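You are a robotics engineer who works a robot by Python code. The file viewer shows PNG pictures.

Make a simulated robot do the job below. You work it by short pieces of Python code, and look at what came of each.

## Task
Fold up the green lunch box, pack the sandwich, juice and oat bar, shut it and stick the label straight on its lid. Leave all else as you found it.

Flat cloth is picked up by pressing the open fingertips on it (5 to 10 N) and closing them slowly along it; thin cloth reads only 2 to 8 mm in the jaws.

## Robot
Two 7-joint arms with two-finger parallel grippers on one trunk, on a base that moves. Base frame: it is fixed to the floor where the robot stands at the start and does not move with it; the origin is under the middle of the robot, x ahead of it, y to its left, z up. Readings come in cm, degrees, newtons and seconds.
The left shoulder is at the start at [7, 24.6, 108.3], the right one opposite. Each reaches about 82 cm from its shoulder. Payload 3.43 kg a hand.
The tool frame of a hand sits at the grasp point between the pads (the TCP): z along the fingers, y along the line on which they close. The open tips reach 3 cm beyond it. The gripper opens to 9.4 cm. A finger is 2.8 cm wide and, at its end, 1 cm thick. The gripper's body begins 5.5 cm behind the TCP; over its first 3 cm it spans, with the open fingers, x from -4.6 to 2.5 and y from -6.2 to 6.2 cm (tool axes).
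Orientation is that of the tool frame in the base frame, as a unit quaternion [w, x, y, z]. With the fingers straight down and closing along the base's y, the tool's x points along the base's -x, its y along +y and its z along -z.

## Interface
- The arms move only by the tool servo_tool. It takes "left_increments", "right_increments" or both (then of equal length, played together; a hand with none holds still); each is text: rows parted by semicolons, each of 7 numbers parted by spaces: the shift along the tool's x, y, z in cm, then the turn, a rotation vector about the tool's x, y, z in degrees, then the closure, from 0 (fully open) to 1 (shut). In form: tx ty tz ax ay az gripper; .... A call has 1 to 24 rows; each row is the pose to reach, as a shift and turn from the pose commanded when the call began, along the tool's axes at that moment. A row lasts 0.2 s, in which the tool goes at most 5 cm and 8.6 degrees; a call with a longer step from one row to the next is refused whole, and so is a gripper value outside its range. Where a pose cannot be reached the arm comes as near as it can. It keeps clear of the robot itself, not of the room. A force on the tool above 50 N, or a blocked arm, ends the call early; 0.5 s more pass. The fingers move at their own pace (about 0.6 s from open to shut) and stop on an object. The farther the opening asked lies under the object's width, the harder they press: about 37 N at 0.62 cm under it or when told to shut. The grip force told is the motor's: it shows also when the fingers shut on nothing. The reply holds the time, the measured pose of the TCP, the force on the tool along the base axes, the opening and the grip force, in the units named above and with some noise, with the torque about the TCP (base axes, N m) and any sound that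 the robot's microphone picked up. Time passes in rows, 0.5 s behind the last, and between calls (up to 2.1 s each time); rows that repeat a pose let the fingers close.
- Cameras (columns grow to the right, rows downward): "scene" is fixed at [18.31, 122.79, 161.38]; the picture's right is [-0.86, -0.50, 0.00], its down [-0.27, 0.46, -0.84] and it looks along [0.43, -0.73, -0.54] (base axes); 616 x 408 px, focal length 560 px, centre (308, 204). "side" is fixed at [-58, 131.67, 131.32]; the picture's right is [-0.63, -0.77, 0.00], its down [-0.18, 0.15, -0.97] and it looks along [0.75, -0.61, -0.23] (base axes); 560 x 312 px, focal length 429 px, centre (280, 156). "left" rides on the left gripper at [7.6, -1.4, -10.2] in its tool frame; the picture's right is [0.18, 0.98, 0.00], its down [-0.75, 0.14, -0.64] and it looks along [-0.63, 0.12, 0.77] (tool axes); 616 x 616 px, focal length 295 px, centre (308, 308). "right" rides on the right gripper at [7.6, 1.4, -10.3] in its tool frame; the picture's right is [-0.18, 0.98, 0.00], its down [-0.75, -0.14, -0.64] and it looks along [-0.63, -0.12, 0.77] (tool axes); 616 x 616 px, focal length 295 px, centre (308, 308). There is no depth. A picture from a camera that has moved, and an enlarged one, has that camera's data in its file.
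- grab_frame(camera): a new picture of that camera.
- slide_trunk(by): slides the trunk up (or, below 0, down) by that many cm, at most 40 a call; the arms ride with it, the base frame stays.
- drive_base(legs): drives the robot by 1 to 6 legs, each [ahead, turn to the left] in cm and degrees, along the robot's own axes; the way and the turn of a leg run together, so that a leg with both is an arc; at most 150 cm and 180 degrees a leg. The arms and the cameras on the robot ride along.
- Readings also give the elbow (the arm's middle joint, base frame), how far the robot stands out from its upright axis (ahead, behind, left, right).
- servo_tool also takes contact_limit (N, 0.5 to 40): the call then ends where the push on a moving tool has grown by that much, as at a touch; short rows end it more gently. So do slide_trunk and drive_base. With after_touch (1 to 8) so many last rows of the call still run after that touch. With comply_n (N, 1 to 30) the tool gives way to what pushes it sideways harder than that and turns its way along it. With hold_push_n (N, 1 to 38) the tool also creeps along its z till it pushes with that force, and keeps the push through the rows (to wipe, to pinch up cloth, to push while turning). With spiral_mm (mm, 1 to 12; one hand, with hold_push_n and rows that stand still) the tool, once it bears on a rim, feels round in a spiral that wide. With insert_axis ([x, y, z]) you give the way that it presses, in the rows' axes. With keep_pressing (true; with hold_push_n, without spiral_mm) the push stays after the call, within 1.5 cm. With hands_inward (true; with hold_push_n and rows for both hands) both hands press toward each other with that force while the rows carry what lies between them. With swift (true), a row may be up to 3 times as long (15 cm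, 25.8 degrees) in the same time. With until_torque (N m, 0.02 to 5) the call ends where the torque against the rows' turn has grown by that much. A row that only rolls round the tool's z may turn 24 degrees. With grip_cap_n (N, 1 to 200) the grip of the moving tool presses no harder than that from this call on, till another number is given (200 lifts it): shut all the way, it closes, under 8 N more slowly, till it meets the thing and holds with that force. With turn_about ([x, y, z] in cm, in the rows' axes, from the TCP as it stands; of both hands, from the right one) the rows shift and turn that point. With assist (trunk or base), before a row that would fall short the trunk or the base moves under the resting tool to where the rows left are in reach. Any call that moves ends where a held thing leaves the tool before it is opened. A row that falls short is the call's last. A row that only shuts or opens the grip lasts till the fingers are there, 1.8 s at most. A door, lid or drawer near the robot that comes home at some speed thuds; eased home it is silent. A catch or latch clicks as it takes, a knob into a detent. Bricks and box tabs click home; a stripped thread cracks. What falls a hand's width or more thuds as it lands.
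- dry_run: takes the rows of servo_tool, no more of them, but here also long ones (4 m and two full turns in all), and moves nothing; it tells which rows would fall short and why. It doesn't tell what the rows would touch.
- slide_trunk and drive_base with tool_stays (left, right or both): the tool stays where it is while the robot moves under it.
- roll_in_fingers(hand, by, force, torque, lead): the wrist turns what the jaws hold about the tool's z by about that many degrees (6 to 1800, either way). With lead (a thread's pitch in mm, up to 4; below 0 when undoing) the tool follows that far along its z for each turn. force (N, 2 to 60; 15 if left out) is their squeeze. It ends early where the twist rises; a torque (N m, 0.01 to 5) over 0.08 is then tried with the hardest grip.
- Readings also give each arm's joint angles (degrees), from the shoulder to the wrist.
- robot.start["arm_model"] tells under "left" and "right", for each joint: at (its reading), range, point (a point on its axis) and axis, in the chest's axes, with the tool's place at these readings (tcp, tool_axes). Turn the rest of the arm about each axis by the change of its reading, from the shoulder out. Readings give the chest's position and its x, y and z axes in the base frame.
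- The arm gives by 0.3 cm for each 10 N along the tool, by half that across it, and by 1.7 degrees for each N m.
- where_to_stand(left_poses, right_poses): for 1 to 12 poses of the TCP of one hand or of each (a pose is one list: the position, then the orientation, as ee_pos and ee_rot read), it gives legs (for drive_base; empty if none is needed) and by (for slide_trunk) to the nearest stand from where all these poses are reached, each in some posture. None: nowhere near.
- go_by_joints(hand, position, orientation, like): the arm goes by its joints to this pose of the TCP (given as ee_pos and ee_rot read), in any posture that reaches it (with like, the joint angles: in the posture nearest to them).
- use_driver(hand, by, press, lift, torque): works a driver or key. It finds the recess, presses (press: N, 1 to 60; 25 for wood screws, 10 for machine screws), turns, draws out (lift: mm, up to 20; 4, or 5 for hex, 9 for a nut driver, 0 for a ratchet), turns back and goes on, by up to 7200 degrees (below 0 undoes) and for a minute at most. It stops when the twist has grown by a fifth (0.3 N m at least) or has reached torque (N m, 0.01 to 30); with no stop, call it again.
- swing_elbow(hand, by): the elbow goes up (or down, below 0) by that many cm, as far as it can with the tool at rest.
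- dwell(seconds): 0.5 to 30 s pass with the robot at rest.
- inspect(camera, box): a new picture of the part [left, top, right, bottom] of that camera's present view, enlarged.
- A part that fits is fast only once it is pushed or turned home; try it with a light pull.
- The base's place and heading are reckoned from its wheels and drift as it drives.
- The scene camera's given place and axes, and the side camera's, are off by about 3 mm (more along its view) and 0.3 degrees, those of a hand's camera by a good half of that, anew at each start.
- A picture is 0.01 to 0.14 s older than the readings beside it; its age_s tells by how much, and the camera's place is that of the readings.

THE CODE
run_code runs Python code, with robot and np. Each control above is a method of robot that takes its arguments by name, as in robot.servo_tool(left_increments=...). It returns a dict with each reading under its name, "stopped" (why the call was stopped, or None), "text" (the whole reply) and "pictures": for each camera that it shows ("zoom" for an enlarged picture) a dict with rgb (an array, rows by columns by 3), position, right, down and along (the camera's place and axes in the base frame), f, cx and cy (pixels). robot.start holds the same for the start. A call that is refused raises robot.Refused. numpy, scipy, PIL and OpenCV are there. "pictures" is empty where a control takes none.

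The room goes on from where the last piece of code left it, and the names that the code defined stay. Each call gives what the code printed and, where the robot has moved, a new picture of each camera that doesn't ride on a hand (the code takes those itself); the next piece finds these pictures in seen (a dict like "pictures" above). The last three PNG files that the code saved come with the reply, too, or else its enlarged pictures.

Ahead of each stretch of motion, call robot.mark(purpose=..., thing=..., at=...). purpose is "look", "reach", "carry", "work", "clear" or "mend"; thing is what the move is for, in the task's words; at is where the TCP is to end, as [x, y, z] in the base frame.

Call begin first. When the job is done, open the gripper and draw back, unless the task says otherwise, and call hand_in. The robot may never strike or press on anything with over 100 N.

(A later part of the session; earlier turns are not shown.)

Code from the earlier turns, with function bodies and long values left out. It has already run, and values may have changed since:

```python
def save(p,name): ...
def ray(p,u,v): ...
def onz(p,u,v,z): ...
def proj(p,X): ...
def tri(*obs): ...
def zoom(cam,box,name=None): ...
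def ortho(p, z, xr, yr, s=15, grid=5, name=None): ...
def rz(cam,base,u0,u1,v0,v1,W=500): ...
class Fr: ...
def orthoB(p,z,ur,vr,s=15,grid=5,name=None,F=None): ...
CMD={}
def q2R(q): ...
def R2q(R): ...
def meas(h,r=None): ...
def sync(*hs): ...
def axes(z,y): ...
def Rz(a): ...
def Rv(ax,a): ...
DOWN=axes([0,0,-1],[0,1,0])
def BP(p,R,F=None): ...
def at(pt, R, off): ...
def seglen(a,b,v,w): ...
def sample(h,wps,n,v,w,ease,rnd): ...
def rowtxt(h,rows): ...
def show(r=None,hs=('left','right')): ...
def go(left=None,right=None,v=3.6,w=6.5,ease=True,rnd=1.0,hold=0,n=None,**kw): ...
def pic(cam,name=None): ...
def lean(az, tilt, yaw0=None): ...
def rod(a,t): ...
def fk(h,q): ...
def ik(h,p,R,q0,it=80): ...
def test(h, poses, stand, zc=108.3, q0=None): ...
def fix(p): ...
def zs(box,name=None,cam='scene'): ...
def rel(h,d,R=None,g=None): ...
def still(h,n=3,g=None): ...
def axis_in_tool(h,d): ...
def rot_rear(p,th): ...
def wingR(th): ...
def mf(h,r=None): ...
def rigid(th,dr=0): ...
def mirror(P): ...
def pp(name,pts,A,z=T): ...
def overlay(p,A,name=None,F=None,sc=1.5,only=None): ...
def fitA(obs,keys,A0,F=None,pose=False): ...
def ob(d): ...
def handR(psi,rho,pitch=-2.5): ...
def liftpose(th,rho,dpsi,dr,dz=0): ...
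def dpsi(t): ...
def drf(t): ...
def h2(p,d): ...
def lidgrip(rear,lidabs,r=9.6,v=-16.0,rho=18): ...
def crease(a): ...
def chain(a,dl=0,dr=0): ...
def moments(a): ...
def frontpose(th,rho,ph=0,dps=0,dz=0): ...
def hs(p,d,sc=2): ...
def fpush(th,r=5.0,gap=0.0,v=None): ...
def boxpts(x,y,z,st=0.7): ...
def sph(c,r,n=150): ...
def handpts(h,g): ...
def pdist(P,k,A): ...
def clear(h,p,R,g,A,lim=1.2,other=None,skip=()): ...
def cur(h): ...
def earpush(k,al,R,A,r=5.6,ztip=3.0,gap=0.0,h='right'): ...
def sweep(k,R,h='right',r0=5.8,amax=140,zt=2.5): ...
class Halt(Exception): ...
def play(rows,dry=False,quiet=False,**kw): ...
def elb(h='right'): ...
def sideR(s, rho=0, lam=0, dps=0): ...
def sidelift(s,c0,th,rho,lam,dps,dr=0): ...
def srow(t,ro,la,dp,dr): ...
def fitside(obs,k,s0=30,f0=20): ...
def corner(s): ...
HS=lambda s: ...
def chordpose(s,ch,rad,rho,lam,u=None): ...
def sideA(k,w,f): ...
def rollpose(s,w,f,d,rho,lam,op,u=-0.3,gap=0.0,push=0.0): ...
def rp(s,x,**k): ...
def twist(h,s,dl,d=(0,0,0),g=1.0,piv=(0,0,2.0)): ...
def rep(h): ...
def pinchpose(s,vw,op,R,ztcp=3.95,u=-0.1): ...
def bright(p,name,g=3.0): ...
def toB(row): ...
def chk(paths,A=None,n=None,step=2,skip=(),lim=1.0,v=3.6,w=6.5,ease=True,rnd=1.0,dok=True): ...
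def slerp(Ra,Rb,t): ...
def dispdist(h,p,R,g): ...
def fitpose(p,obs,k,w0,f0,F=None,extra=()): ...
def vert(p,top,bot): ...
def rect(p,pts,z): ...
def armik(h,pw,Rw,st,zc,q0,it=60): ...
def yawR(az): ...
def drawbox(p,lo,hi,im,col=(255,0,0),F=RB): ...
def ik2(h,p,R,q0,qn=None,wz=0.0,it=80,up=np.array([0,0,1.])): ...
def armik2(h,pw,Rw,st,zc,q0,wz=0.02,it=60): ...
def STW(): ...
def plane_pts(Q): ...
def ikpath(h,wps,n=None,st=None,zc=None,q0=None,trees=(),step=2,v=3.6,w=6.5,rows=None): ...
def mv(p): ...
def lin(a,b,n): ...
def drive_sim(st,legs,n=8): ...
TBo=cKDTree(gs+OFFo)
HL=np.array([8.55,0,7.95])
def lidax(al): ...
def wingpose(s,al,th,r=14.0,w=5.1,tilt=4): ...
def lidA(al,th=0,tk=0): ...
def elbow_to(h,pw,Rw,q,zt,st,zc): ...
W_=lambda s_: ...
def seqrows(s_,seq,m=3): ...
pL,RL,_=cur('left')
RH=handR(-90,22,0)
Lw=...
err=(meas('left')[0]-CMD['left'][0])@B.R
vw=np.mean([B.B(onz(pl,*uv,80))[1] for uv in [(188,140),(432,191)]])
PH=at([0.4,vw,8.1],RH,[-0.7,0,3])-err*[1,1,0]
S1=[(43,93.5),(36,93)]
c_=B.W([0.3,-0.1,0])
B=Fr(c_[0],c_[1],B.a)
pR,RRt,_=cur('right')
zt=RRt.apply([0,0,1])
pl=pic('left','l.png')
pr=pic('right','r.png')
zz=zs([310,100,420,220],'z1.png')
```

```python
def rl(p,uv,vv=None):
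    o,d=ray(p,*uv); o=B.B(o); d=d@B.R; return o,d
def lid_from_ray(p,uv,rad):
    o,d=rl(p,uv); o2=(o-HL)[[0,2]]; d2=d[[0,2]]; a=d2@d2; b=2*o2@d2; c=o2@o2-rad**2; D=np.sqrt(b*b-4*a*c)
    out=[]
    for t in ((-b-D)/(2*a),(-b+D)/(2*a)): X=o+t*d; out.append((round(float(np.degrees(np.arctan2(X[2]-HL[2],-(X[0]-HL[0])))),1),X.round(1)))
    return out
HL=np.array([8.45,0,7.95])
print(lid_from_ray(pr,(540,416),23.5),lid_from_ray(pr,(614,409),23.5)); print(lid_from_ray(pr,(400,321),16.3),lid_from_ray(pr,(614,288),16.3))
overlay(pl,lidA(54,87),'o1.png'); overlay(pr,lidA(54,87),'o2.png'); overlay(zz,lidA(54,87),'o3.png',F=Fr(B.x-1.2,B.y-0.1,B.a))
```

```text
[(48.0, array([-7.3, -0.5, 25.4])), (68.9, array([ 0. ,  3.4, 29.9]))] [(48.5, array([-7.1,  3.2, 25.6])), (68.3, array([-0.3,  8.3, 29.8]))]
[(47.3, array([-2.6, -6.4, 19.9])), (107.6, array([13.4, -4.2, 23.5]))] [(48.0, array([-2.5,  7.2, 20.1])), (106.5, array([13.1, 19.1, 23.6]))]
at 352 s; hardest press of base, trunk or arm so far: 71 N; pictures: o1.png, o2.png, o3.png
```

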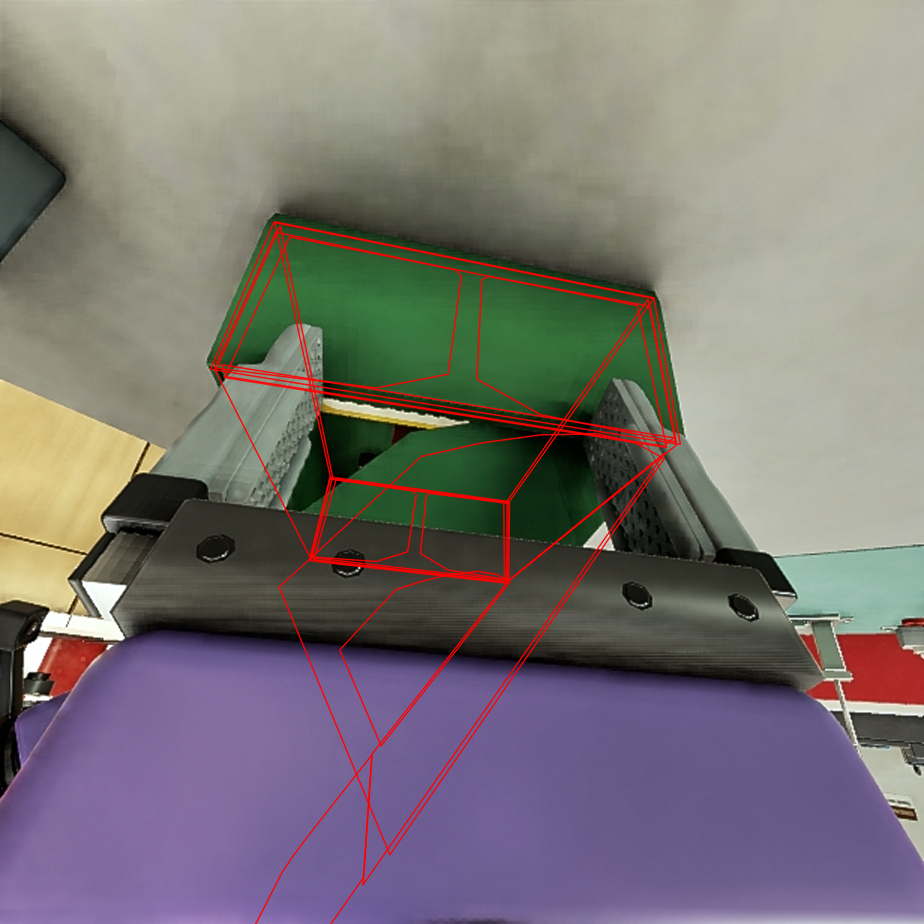

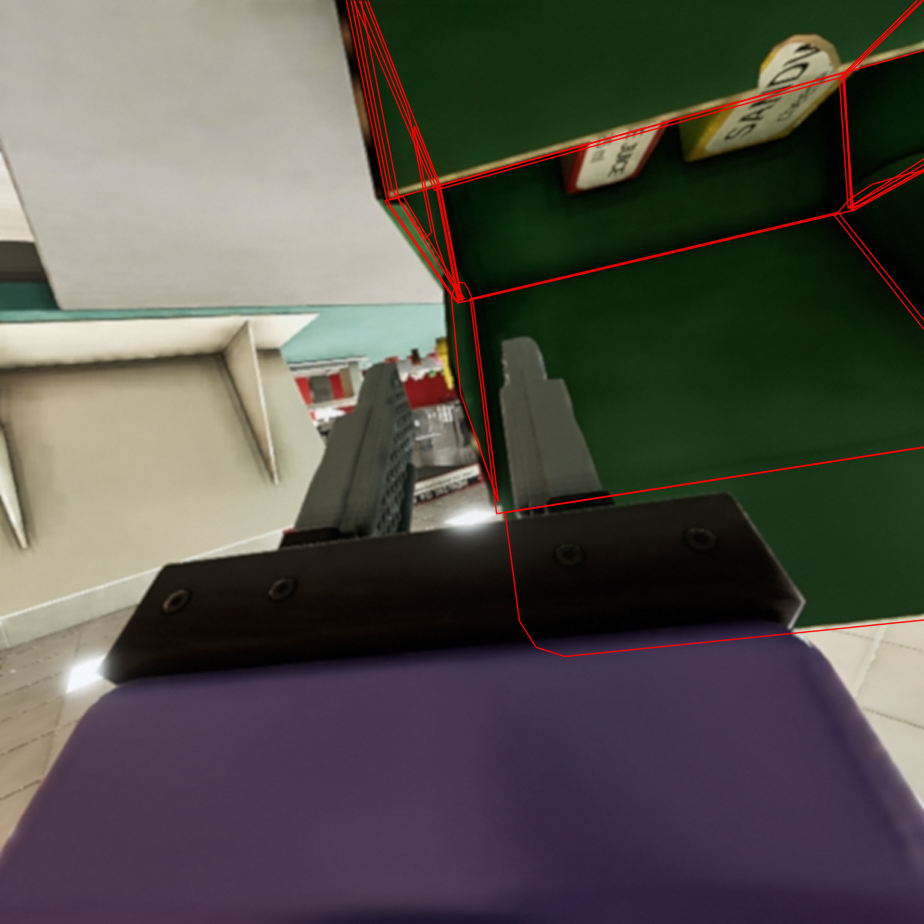

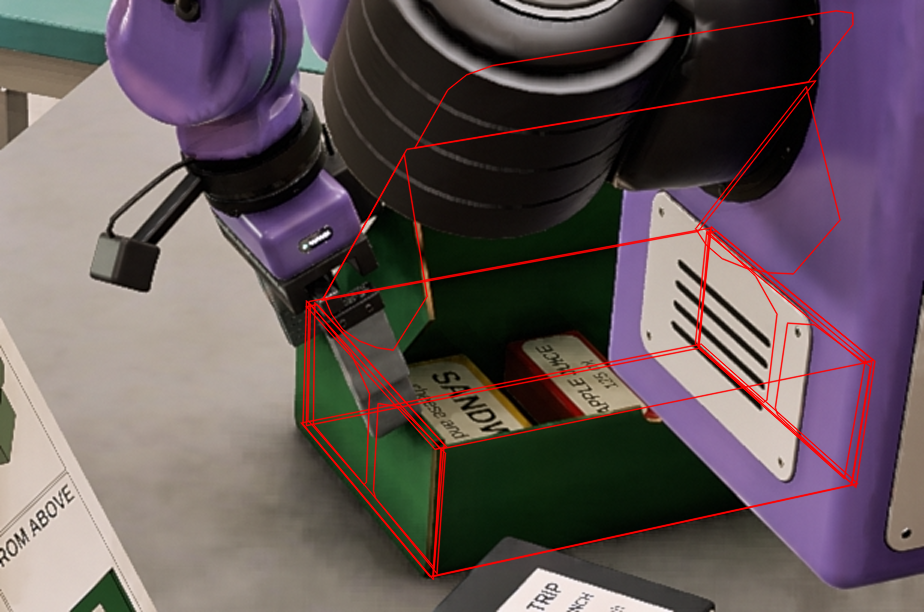

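```python
def dd(a): a=np.radians(a); return np.array([-np.cos(a),0,np.sin(a)])
def mm(a): a=np.radians(a); return np.array([np.sin(a),0,np.cos(a)])
def RHO(rho): return DOWN*Rv([0,1,0],-rho)
VT=-0.5
def pushpose(al,ph,rho,xc=0.5,comp=0.0,L=7.2):
    K=HL+16.3*dd(al); a=al-ph; R=RHO(rho)
    if -a<rho: p=at(K+L*dd(a)+0.15*mm(a),R,[xc,0,3-comp])
    else: p=at(K+(L-xc-1.3)*dd(a)+(0.15-comp)*mm(a),R,[-1.3,0,2.98])
    p[1]=VT; return p,R
PATH=[(48,0,27),(48,12,27),(47.5,25,27),(45.5,40,29),(40,55,32),(34,67,34),(29.5,78,36),(28,90,36),(27.5,104,36),(23,104,36)]
pR,RRt,_=cur('right')
PRE=(pushpose(48,0,27)[0]+1.5*dd(48),RHO(27))
tipP=lambda u,v,z,rho:(at([u,v,z],RHO(rho),[0,0,3]),RHO(rho))
Rw=[(*BP(*tipP(-9.3,-5,18.5,46)),0.6),(*BP(*tipP(-10.0,-1.0,23.8,33)),0.55),(*BP(*tipP(-9.3,VT,26.6,28)),0.55),(*BP(*PRE),0.55)]
n=chk({'right':Rw},step=1,lim=2.0,dok=False,A=lidA(48,88),rnd=0.6)
for al,ph,rho in PATH:
    p,R=pushpose(al,ph,rho); print((al,ph,rho),p.round(1),clear('right',p,R,0.55,lidA(al,88,ph),lim=1.5,other=cur('left')),'disp %.1f'%dispdist('right',p,R,0.55))
ikpath('right',Rw+[(*BP(*pushpose(*x)),0.55) for x in PATH],step=2); r=go(right=Rw+[(*BP(*pushpose(*x)),0.55) for x in PATH],dry=True)
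```

```text
0 r [-11.4  -9.3  17.6] g0.63 hands 20.3 
1 r [-11.4  -6.5  19.6] g0.61 hands 17.6 
2 r [-11.5  -3.8  22.3] g0.59 hands 15.4 
3 r [-11.5  -1.7  25.4] g0.56 hands 14.5 
4 r [-10.8  -0.7  28.2] g0.55 fing-tuck 1.1, hands 14.2 
5 r [-9.1 -0.5 29.5] g0.55 fing-tuck 1.4, hands 13.8 
(48, 0, 27) [-8.1 -0.5 28.4] fing-tuck -0.1, hands 13.1 disp 22.2
(48, 12, 27) [-9.1 -0.5 27.3] fing-tuck -0.0, hands 13.1 disp 20.9
(47.5, 25, 27) [-10.1  -0.5  25.8] fing-tuck 0.0, hands 12.9 disp 19.3
(45.5, 40, 29) [-11.1  -0.5  23.3] fing-tuck 0.0, hands 12.6 disp 17.1
(40, 55, 32) [-12.2  -0.5  19.5] fing-tuck 0.1, hands 12.3 disp 14.2
(34, 67, 34) [-12.4  -0.5  16. ] fing-tuck 0.1, hands 11.9 disp 11.7
(29.5, 78, 36) [-12.2  -0.5  13.7] fing-tuck 0.0, hands 11.1 disp 9.1
(28, 90, 36) [-11.4  -0.5  12.6] fing-tuck 0.0, hands 10.5 disp 8.2
(27.5, 104, 36) [-10.2  -0.5  11.9] fing-front 1.1, fing-tuck 0.0, hands 10.0 disp 7.8
(23, 104, 36) [-10.4  -0.5  10.7] fing-front 0.2, fing-tuck 0.0, hands 9.8 disp 6.8
0 [53.8 -5.6 97.6] e0.0/0.0 mg2(j4) q [  85.   47.   54.  142. -145. -105.  147.] el [ 25. -22. 122.] arm/hand []
2 [ 56.7  -1.9 101.4] e0.0/0.0 mg3(j4) q [  87.   40.   69.  141. -117. -109.  142.] el [ 29. -21. 123.] arm/hand []
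4 [ 59.5   0.6 107.4] e0.0/0.0 mg10(j4) q [  95.   34.   83.  134.  -86. -108.  135.] el [ 32. -20. 127.] arm/hand []
6 [ 60.5   0.4 105.5] e0.0/0.0 mg14(j4) q [  92.   32.   82.  130.  -87. -105.  131.] el [ 33. -20. 126.] arm/hand []
8 [58.8  1.8 98.2] e0.0/0.0 mg12(j4) q [  84.   30.   73.  132. -106. -105.  139.] el [ 34. -20. 122.] arm/hand []
10 [59.6  1.2 92.5] e0.0/0.0 mg19(j4) q [  77.   28.   67.  125. -121. -101.  139.] el [ 34. -19. 118.] arm/hand []
11 [60.2  0.7 90.7] e0.0/0.0 mg22(j4) q [  75.   28.   67.  122. -124.  -98.  138.] el [ 34. -19. 117.] arm/hand []
DRY 12 every row is in reach
at 352 s; hardest press of base, trunk or arm so far: 71 N; pictures: scene, side
```

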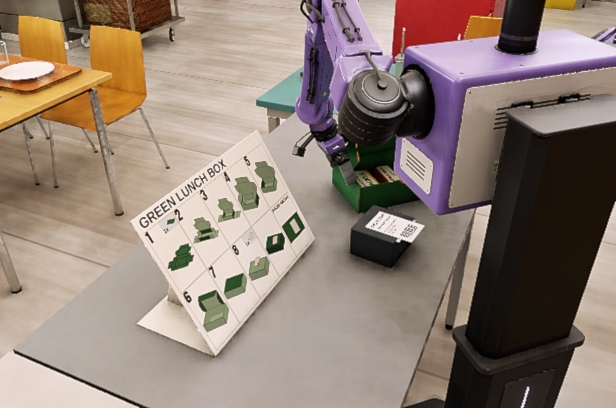

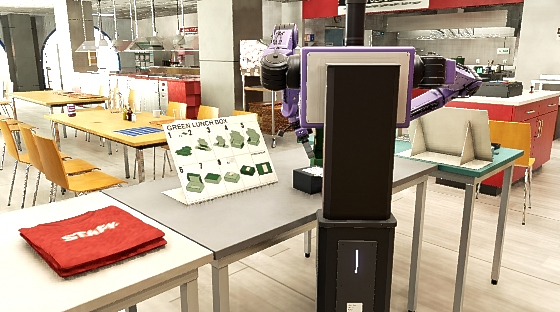

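```python
PRE=(pushpose(48,0,27)[0]+2.0*dd(48),RHO(27))
Rw=[(*BP(*tipP(-9.3,-5,18.5,45)),0.6),(*BP(*tipP(-10.4,-0.7,23.8,32)),0.55),(*BP(*tipP(-10.0,VT,27.0,28)),0.55),(*BP(*PRE),0.55)]
robot.mark(purpose='reach',thing='green lunch box: tuck flap',at=list(B.W(pushpose(48,0,27)[0])))
r=go(right=Rw,rnd=0.5,n=8); rep('left')
pr=pic('right','r.png'); overlay(pr,lidA(48,88),'o2.png')
```

```text
R box [-9.37 -0.32 29.87] z [ 0.45 -0.01 -0.89] y [ 0.  1. -0.] F [-0.3  -0.11  0.3 ] open 4.21 gf 0.0 err [ 0.05  0.18 -0.03] q [  99.   32.   85.  128.  -77. -106.  130.]
open 9.4 gf 0.0 M [-0.02, 0.37, -0.08] F [-0.25  2.87 16.1 ] lean -22.5 []
at 355 s; hardest press of base, trunk or arm so far: 71 N; pictures: scene, side, r.png, o2.png
```

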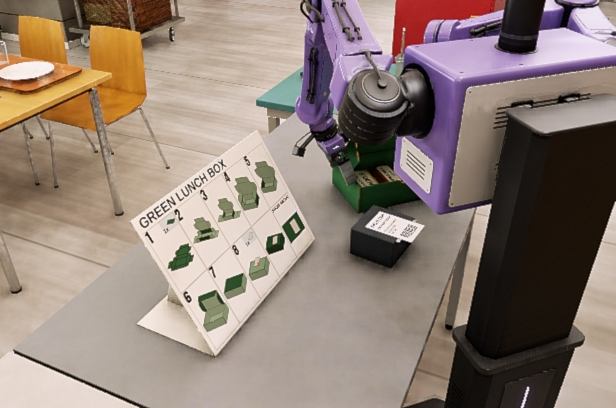

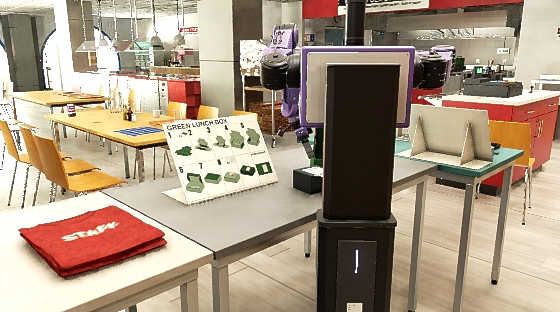

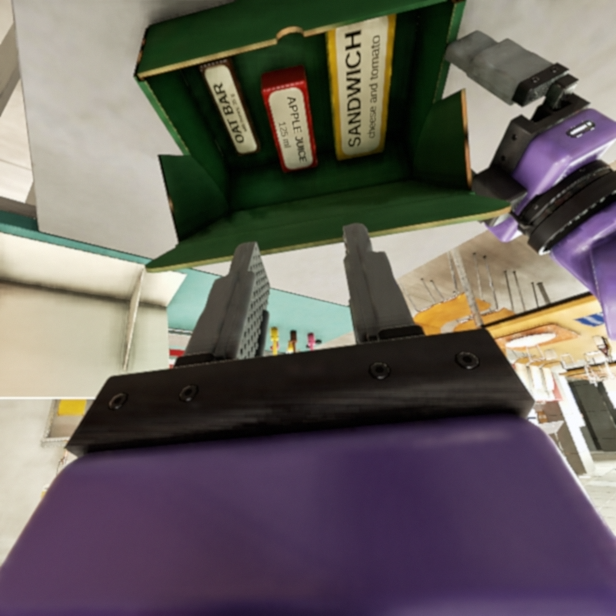

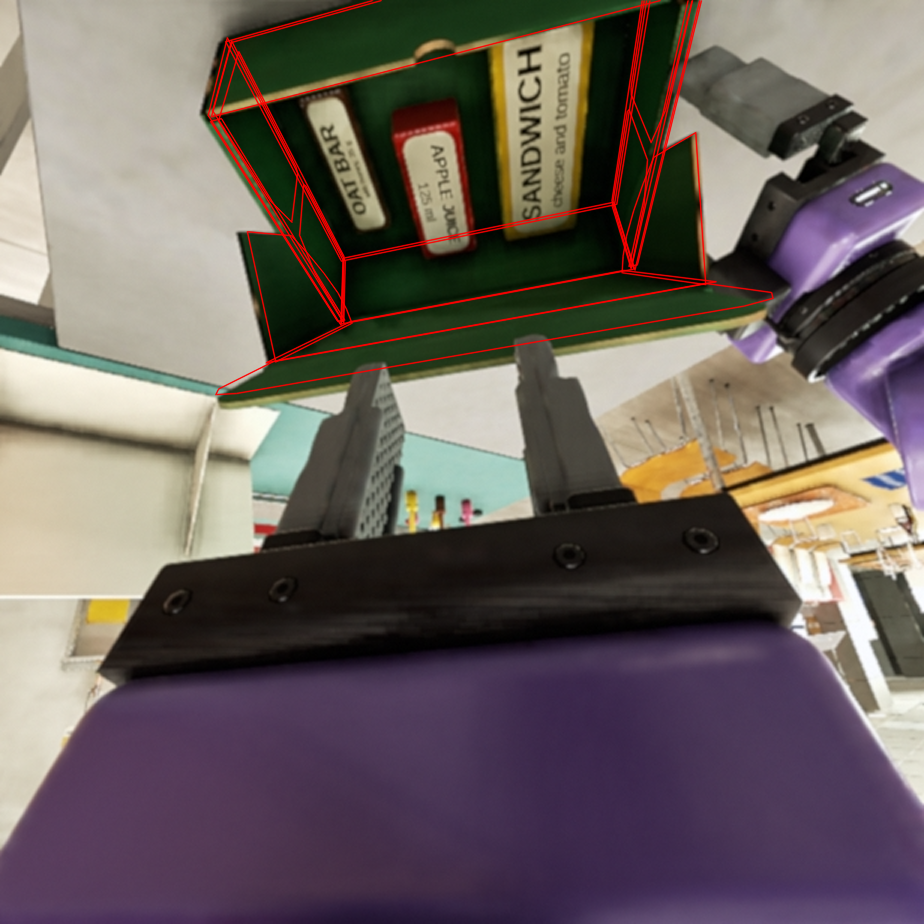

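```python
z1=zoom('right',[255,200,345,290],'z1.png')
print(lid_from_ray(pr,(300,246.5),23.5)[0],lid_from_ray(pr,(200,261),23.5)[0],lid_from_ray(pr,(420,228),23.5)[0])
A=fitA([(pr,'wL',(29.35,18.55),(465,90)),(pr,'wR',(29.35,-18.55),(161,156)),(pr,'lid',(32.5,-11.75),(179,241)),(pr,'lid',(32.5,11.75),(471,189))],['lid','wL','wR'],lidA(48,88)); print(180-89-A['lid'])
```

```text
(49.0, array([-7. , -0.9, 25.7])) (48.6, array([-7.1, -6.9, 25.6])) (49.2, array([-6.9,  5.7, 25.7]))
{'lid': np.float64(42.6), 'wL': np.float64(87.3), 'wR': np.float64(85.2)} res [-0.2 -0.9  0.1  0.2 -1.4  1.7  5.9 -0. ] 
48.35054552393968
at 355 s; hardest press of base, trunk or arm so far: 71 N; pictures: z1.png
```

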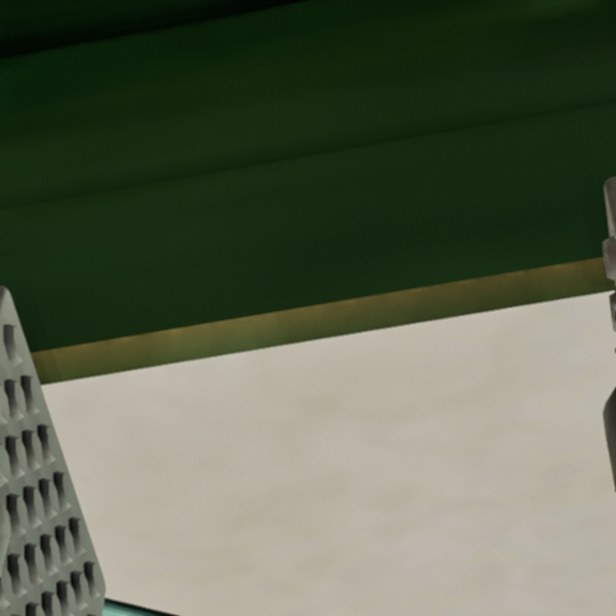

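```python
a_out=lid_from_ray(z1,(308,338),23.5)[0]; print(a_out)
err=(meas('right')[0]-CMD['right'][0])@B.R
Pt=HL+23.5*dd(a_out[0]); pc=at(Pt,RHO(27),[0.55,0,3]); pc[1]=VT; pc=pc-err*[1,0,1]
robot.mark(purpose='work',thing='green lunch box: fold tuck flap in',at=list(B.W(pushpose(23,104,36)[0])))
r=go(right=[(*BP(pc+0.6*dd(49),RHO(27)),0.55),(*BP(pc-0.45*dd(49),RHO(27)),0.55)],n=10,ease=False,rnd=0.1,contact_limit=1.8); rep('right')
pm=B.B(meas('right')[0]); print('along',(pm-pc-err*[1,0,1])@dd(49),'lat',(pm-pc-err*[1,0,1])@mm(49))
z1=zoom('right',[200,170,400,370],'z1.png')
```

```text
(49.4, array([-6.9, -0.9, 25.8]))
R box [-7.82 -0.44 28.86] z [ 0.45 -0.   -0.89] y [ 0.  1. -0.] F [-1.7   0.05  2.3 ] open 4.21 gf 0.1 err [0. 0. 0.] q [  98.   32.   85.  126.  -78. -105.  127.]
STOPPED stopped in row 9 (right hand): the force on the tool changed by as much as was asked; the commanded pose now lies on the row's line, as far along as the tool got
open 4.21 gf 0.1 M [0.01, -0.01, 0.01] F [-1.7   0.05  2.3 ] lean -0.3 []
along 0.1805157272133537 lat 0.01245769227842816
at 357 s; hardest press of base, trunk or arm so far: 71 N; pictures: scene, side, z1.png
```

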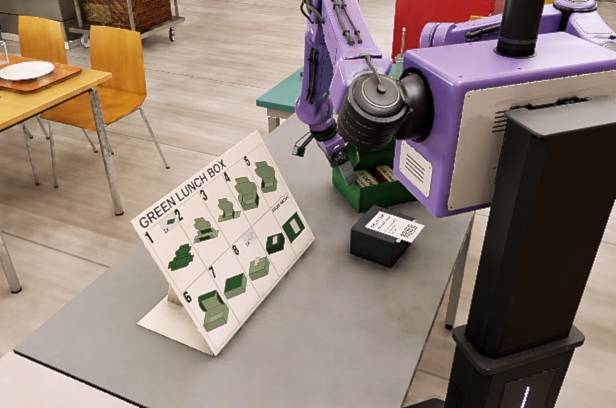

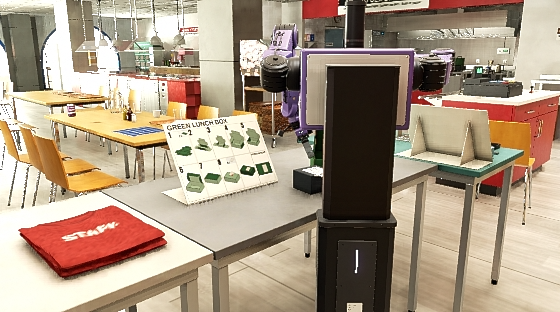

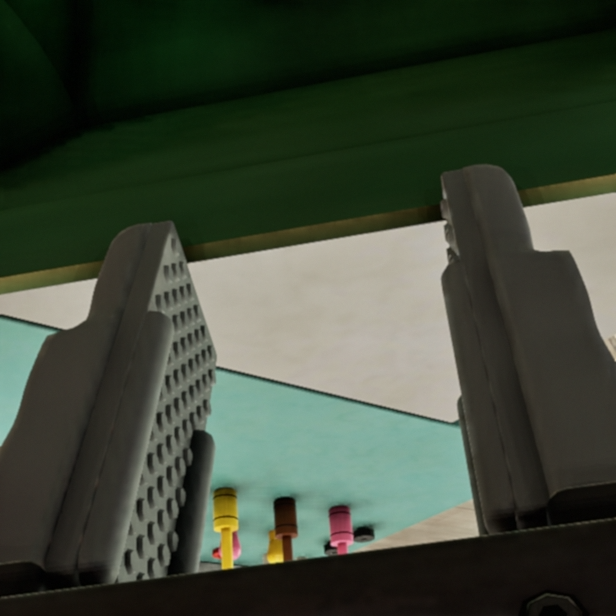

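```python
pcur=cur('right')[0]; off0=pcur-pushpose(48.4,-2,27,xc=0.55)[0]; off0[1]=0; print(off0)
def pw_(al,ph,rho,k=1.0,comp=0.08): 
    p,R=pushpose(al,ph,rho,xc=0.55,comp=comp); return (*BP(p+k*off0,R),0.55)
r=go(right=[pw_(48.2,5,27,comp=0.04),pw_(48,13,27),pw_(47.5,26,27),pw_(46,38,28)],n=7,ease=False,rnd=0.2); rep('right')
pr=pic('right','r.png'); overlay(pr,lidA(46,88,38),'o2.png')
```

```text
[-0.11  0.    0.15]
R box [-11.19  -0.41  24.02] z [ 0.47  0.   -0.88] y [-0.  1. -0.] F [-5.14 -2.07  4.6 ] open 4.18 gf 0.1 err [-0.22  0.09  0.2 ] q [  95.   31.   79.  132.  -88. -104.  134.]
open 4.18 gf 0.1 M [0.08, 0.1, -0.03] F [-5.14 -2.07  4.6 ] lean 0.0 []
at 359 s; hardest press of base, trunk or arm so far: 71 N; pictures: scene, side, r.png, o2.png
```

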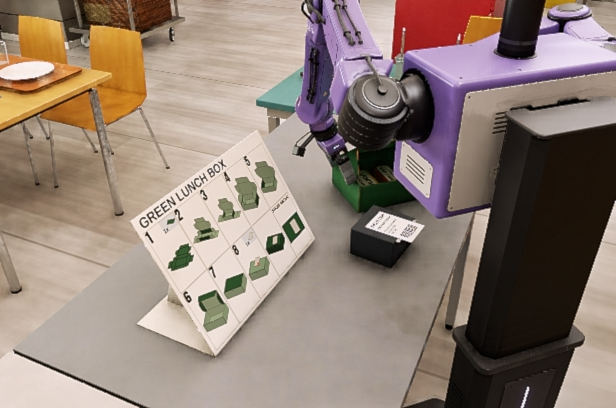

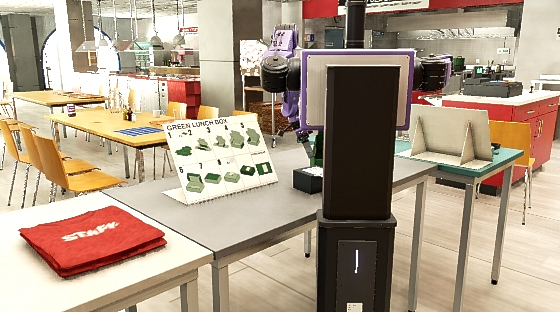

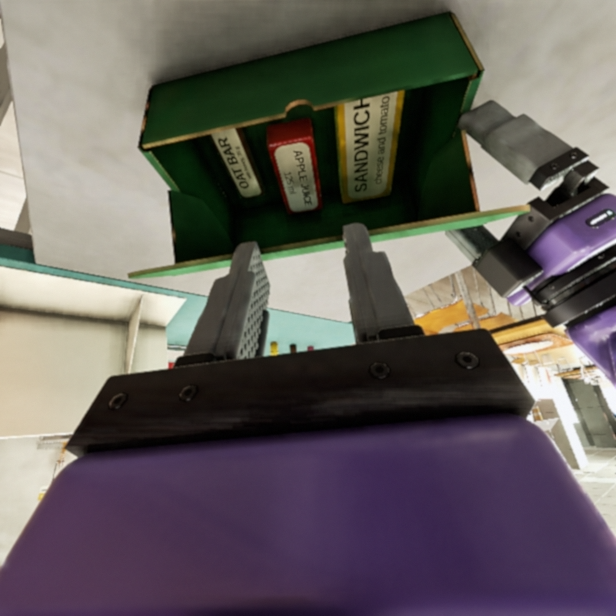

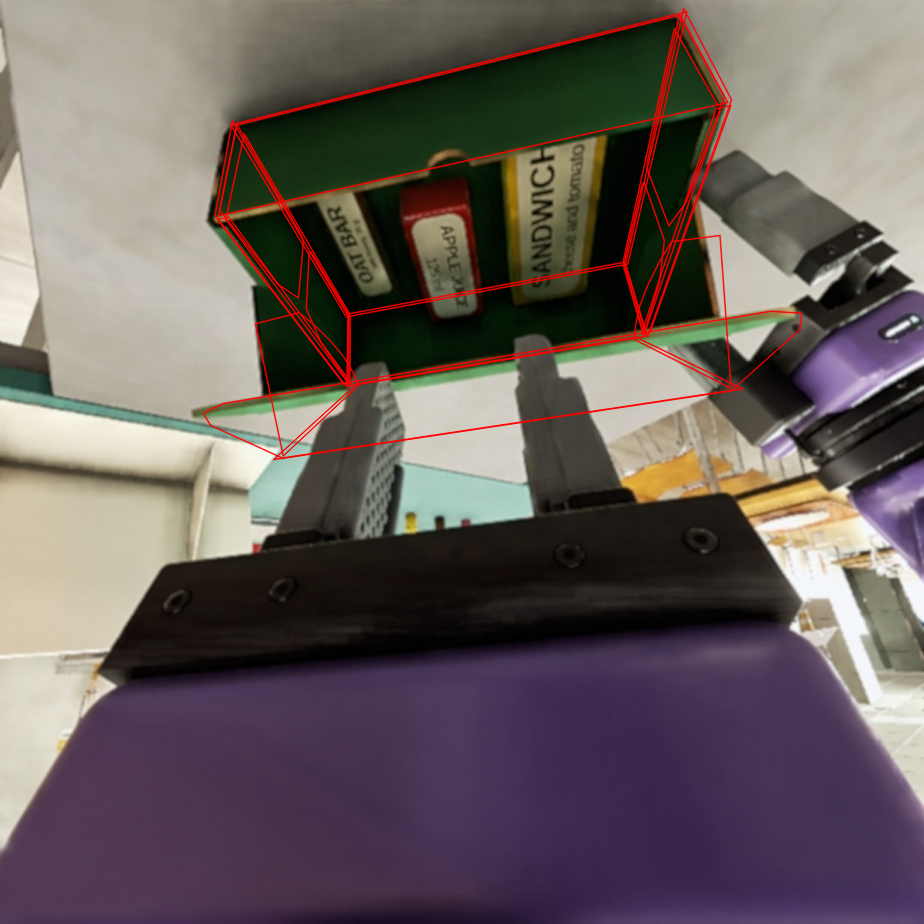

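```python
pl=pic('left','l.png'); z1=zoom('right',[110,160,260,310],'z1.png'); z2=zoom('right',[400,100,550,250],'z2.png')
```

```text
at 359 s; hardest press of base, trunk or arm so far: 71 N; pictures: l.png, z1.png, z2.png
```

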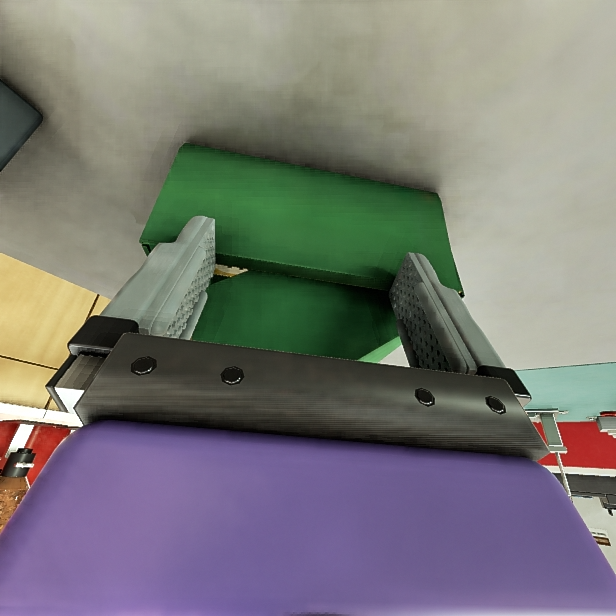

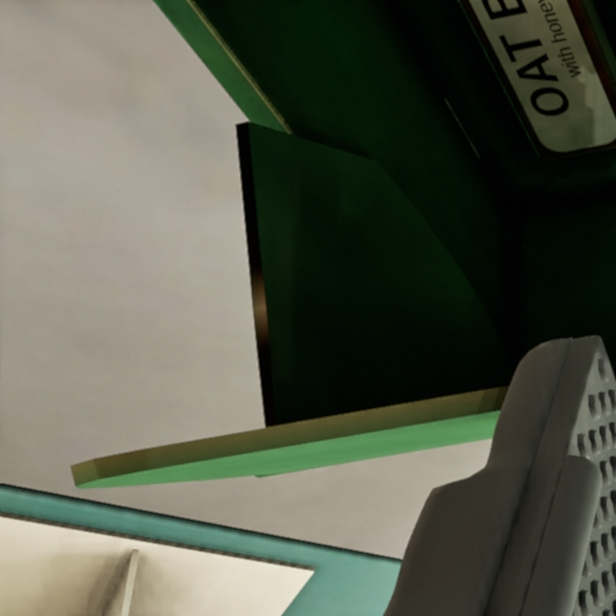

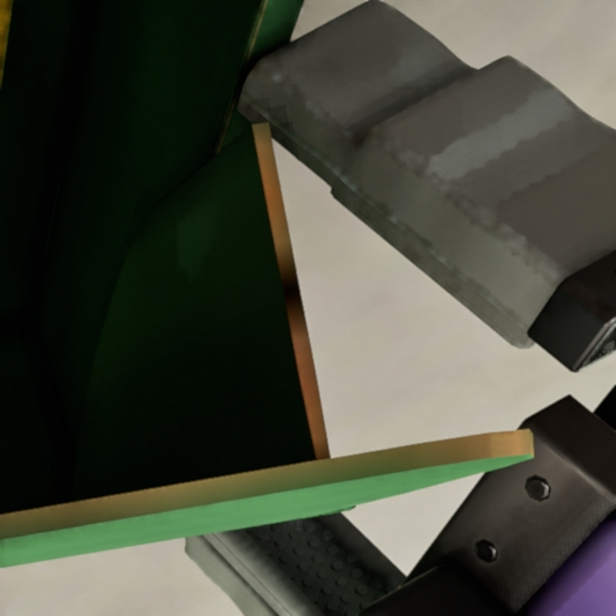

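```python
obs=[(z1,'wR',(29.35,-18.55,0.15),(243,123)),(z2,'wL',(29.35,18.55,0.15),(261,124)),(z1,'lid',(32.5,-11.75,0),(257,476)),(z2,'lid',(32.5,11.75,0),(355,506)),(z1,'tuck',(39.0,-11.0,0),(76,486)),(z2,'tuck',(39.0,11.0,0),(534,455)),(pl,'rear',(16.2,12.55,0),(464,293)),(pl,'wL',(23.3,18.55,0),(247,270))]
A=fitA(obs,['rear','lid','tuck','wL','wR'],{**lidA(38,88,10),'rear':85}); print('alpha',180-A['rear']-A['lid']); overlay(pr,A,'o2.png'); overlay(pl,A,'o1.png'); AT=A
```

```text
{'rear': np.float64(81.4), 'lid': np.float64(64.3), 'tuck': np.float64(2.7), 'wL': np.float64(91.1), 'wR': np.float64(84.4)} res [  1.9   6.1  -3.5   8.7  22.5  -8.3  11.2  -1.9  10.1  -0.7  44.2  -2.5   6.5   3.9  56.5 -14.9] 
alpha 34.25044802302247
at 359 s; hardest press of base, trunk or arm so far: 71 N; pictures: o2.png, o1.png
```

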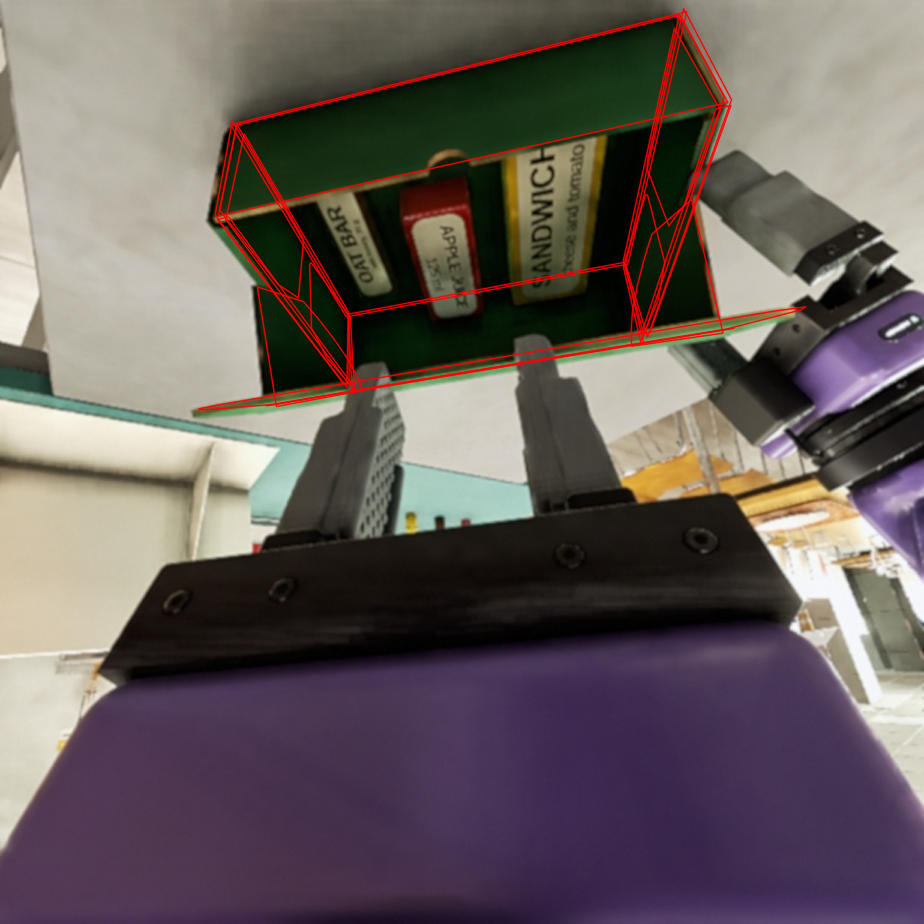

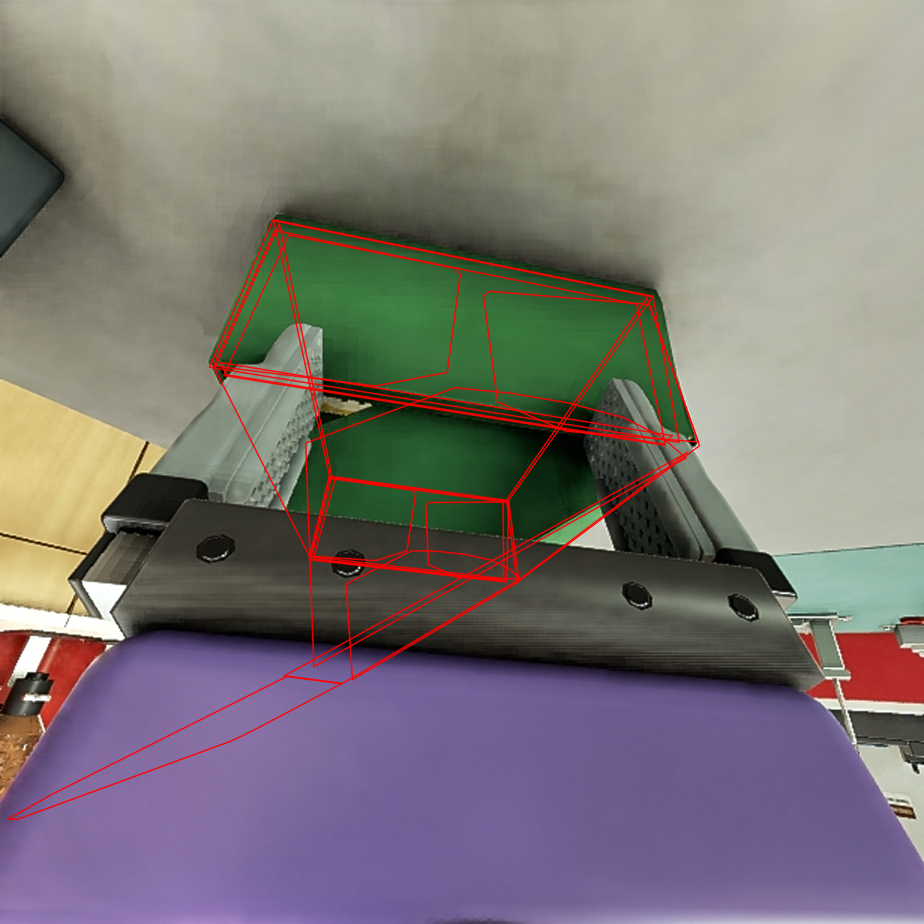

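```python
def xc_of(p,uv):
    P,R=meas('right'); o,d=ray(p,*uv); o=R.inv().apply(o-P); d=R.inv().apply(d); return (o+d*(3-o[2])/d[2]).round(2)
z3=zoom('right',[255,200,345,290],'z3.png'); print(xc_of(z1,(495,411)),xc_of(z2,(2,538)))
HL0=HL.copy()
def pw2(al,ph,rho,sh=0.5,xc=0.5,comp=0.0):
    global HL
    HL=HL0+[sh,0,0]; p,R=pushpose(al,ph,rho,xc=xc,comp=comp,L=7.3); HL=HL0.copy(); return (*BP(p,R),0.55)
print(cur('right')[0],B.B(meas('right')[0]),B.B(pw2(35.3,5.5,28,sh=1.0)[0]))
```

```text
[ 0.59 -4.16  3.  ] [0.6  4.44 3.  ]
[-10.97  -0.5   23.82] [-11.19  -0.41  24.02] [-11.08  -0.5   24.01]
at 359 s; hardest press of base, trunk or arm so far: 71 N; pictures: z3.png
```

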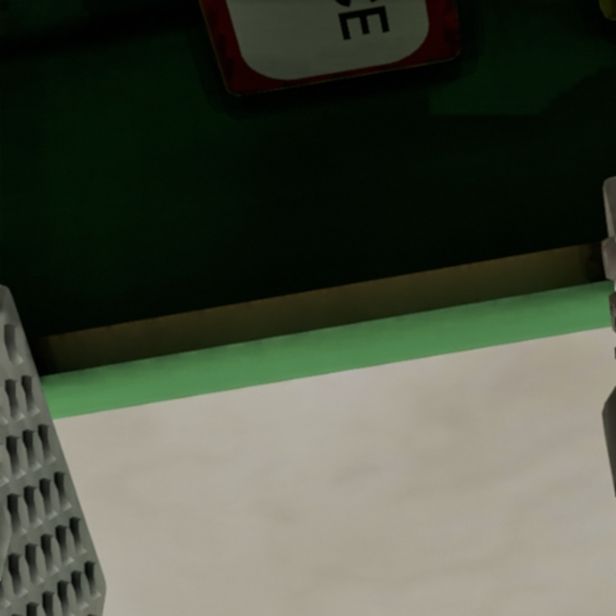

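```python
wp=[pw2(32,5.5,28,sh=0.65,xc=0.6),pw2(26,5.5,27,sh=0.45,xc=0.6),pw2(19,5.5,26,sh=0.4,xc=0.6),pw2(12,5.5,25,sh=0.35,xc=0.6),pw2(5,5.5,24,sh=0.3,xc=0.6)]
for w_ in wp[2:]: p,R,g=toB(w_); print(p.round(1),'disp %.1f'%dispdist('right',p,R,g),clear('right',p,R,g,lidA(5,88,5),lim=0,other=cur('left')))
robot.mark(purpose='work',thing='green lunch box: lid down, crease tuck flap over the front wall',at=list(wp[-1][0]))
r=go(right=wp,v=1.5,rnd=0.5); rep('right'); rep('left')
pr=pic('right','r.png'); overlay(pr,{**lidA(5,88,5.5)},'o2.png'); pl=pic('left','l.png')
```

```text
[-14.4  -0.5  18.1] disp 12.1 hands 13.0
[-15.1  -0.5  15.3] disp 10.2 hands 12.8
[-15.5  -0.5  12.4] disp 9.0 fing-tuck -0.1, hands 12.3
R box [-15.46  -0.6   12.59] z [ 0.4   0.   -0.91] y [-0.  1.  0.] F [-1.34  0.72  0.5 ] open 4.17 gf 0.1 err [ 0.   -0.1   0.15] q [  81.   28.   68.  129. -107.  -98.  139.]
open 4.17 gf 0.1 M [0.01, -0.01, 0.03] F [-1.34  0.72  0.5 ] lean 0.1 []
open 9.39 gf 0.0 M [-0.08, 0.02, -0.05] F [-0.73  0.44  3.2 ] lean -22.8 []
at 361 s; hardest press of base, trunk or arm so far: 71 N; pictures: scene, side, r.png, o2.png, l.png
```

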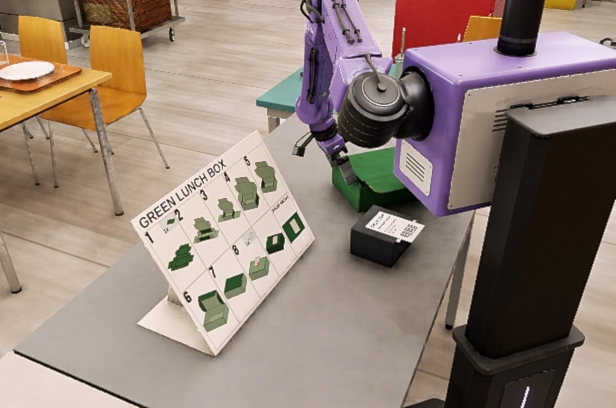

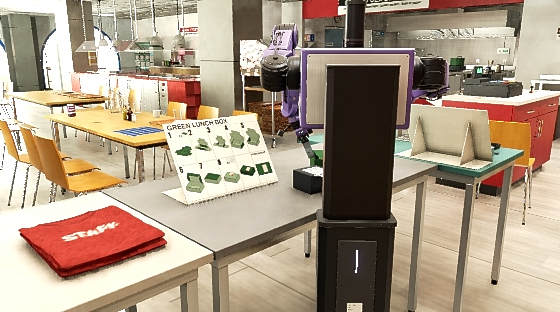

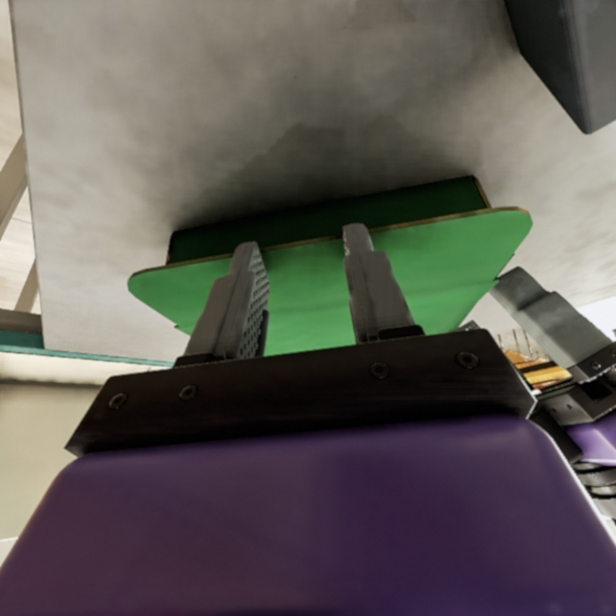

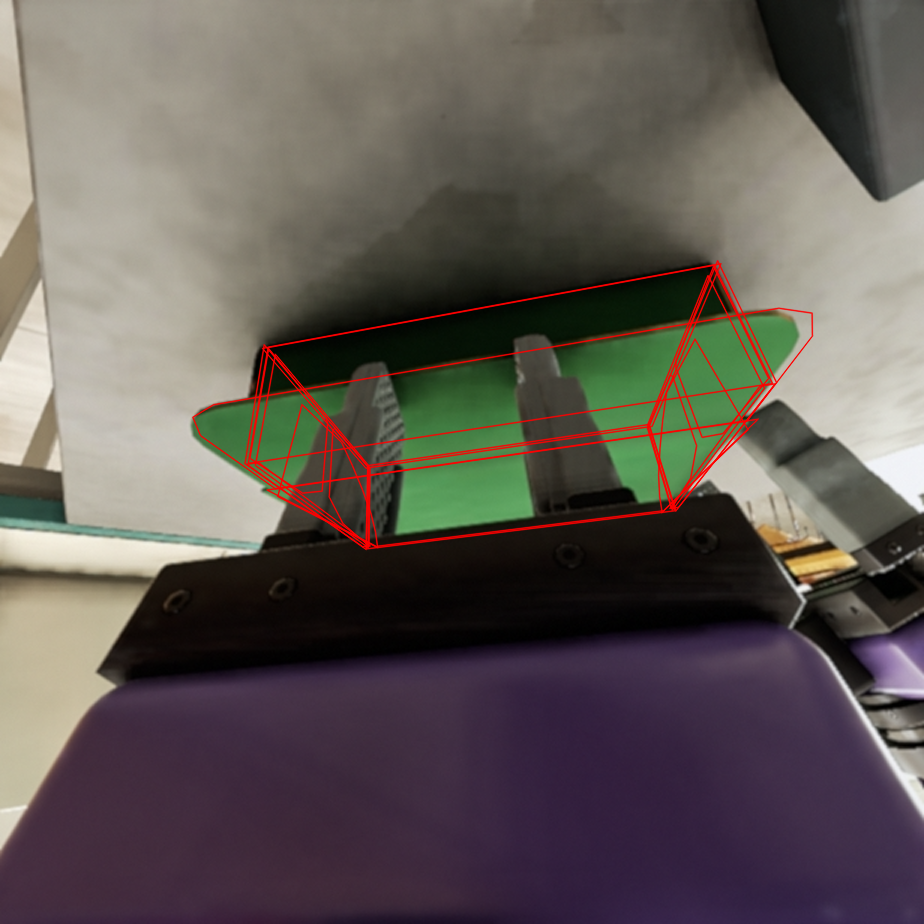

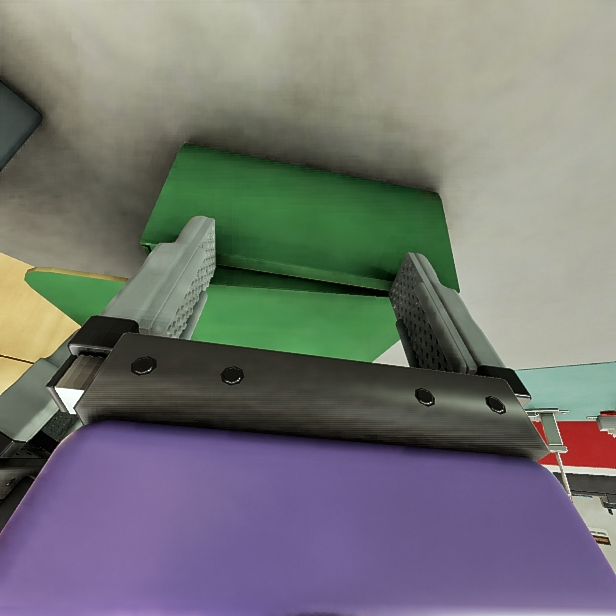

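```python
z3=zoom('right',[255,200,345,290],'z3.png')
sync('left'); p,R,g=cur('left')
r=go(left=[(*BP(p+[0,0,-0.65],R),0)],n=2,hold=2,ease=False); rep('left')
def cam_beta(al,sh=0.0,gap=0.15):
    K=HL0+[sh,0,0]+16.3*dd(al); W=np.array([-8.6,0,7.9]); v_=W-K; L=np.linalg.norm(v_)
    return np.degrees(np.arctan2(-v_[2],-v_[0])-np.arcsin(min(1,gap/L)))
for al in (0.5,1,2,3,5,8,11,14,18,22,25): print(al,round(cam_beta(al,0.1),1))
```

```text
L box [ 0.   14.66 10.61] z [ 0.   -0.39 -0.92] y [1. 0. 0.] F [-1.58  0.53 16.7 ] open 9.39 gf 0.1 err [-0.02 -0.03  0.72] q [ 121.   -5.    5.   96. -141.   34.   47.]
  >> left_mean force: [-1.08, 1.94, 16.02]
  >> right_mean force: [0.31, 0.32, 0.86]
open 9.39 gf 0.1 M [-0.22, 0.22, 0.05] F [-2.06  0.84 16.02] lean -23.2 []
0.5 2.8
1 12.0
2 27.6
3 39.1
5 53.2
8 63.1
11 67.5
14 69.5
18 70.4
22 70.4
25 69.9
at 362 s; hardest press of base, trunk or arm so far: 71 N; pictures: scene, side, z3.png
```

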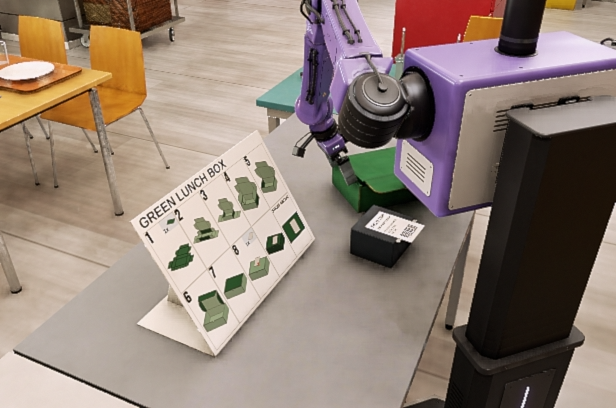

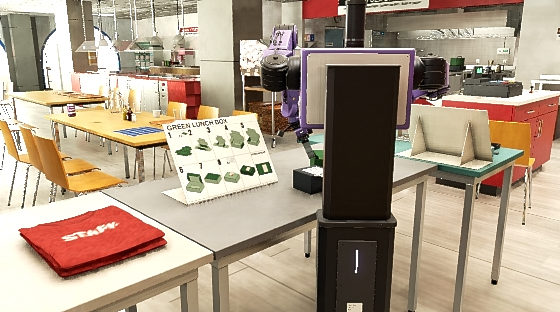

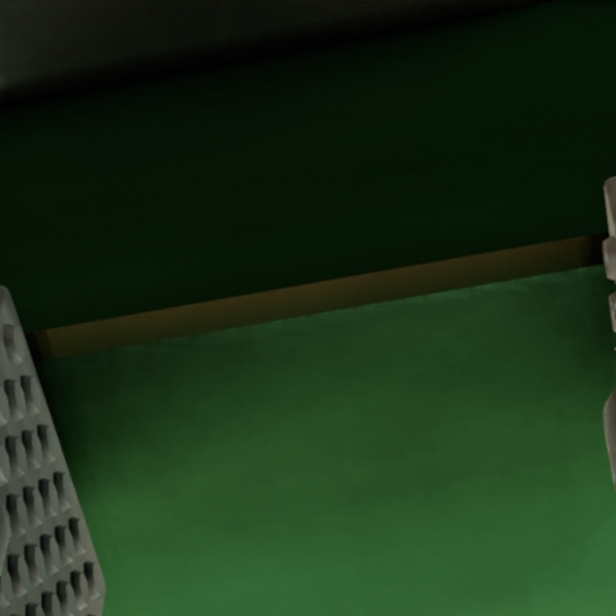

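```python
XC=float(xc_of(z3,(308,315))[0]); print(XC)
wp=[pw2(al,al+be,rho,sh=0.15,xc=XC) for al,be,rho in [(0.6,4,24),(1,12,24),(1.6,21,24),(2.2,30,25),(3,39,26),(4,47,27),(5.3,54,28),(7.5,61,29),(10,65,30)]]
for w_ in wp[2:]: p,R,g=toB(w_); print(p.round(1),'disp %.1f'%dispdist('right',p,R,g))
r=go(right=wp,v=0.8,rnd=0.3,ease=False); rep('right'); rep('left')
pr=pic('right','r.png'); overlay(pr,{**lidA(10,88,75)},'o2.png'); pl=pic('left'); overlay(pl,{**lidA(10,88,75)},'o1.png')
```

```text
0.92
[-14.9  -0.5   9. ] disp 6.8
[-14.6  -0.5   8.3] disp 6.3
[-14.2  -0.5   7.8] disp 5.9
[-13.7  -0.5   7.5] disp 5.7
[-13.3  -0.5   7.5] disp 5.6
[-12.7  -0.5   7.7] disp 5.7
[-12.4  -0.5   8.2] disp 5.9
R box [-12.68  -0.43   8.25] z [ 0.49  0.   -0.87] y [-0.01  1.   -0.  ] F [-8.45 -0.49  3.2 ] open 4.17 gf 0.1 err [-0.33  0.07  0.08] q [  77.   26.   64.  122. -120.  -94.  138.]
open 4.17 gf 0.1 M [0.07, 0.03, 0.19] F [-8.45 -0.49  3.2 ] lean 0.1 []
open 9.4 gf 0.1 M [-0.27, 0.01, 0.31] F [ 4.    2.05 15.  ] lean -23.0 []
at 365 s; hardest press of base, trunk or arm so far: 71 N; pictures: scene, side, r.png, o2.png, o1.png
```

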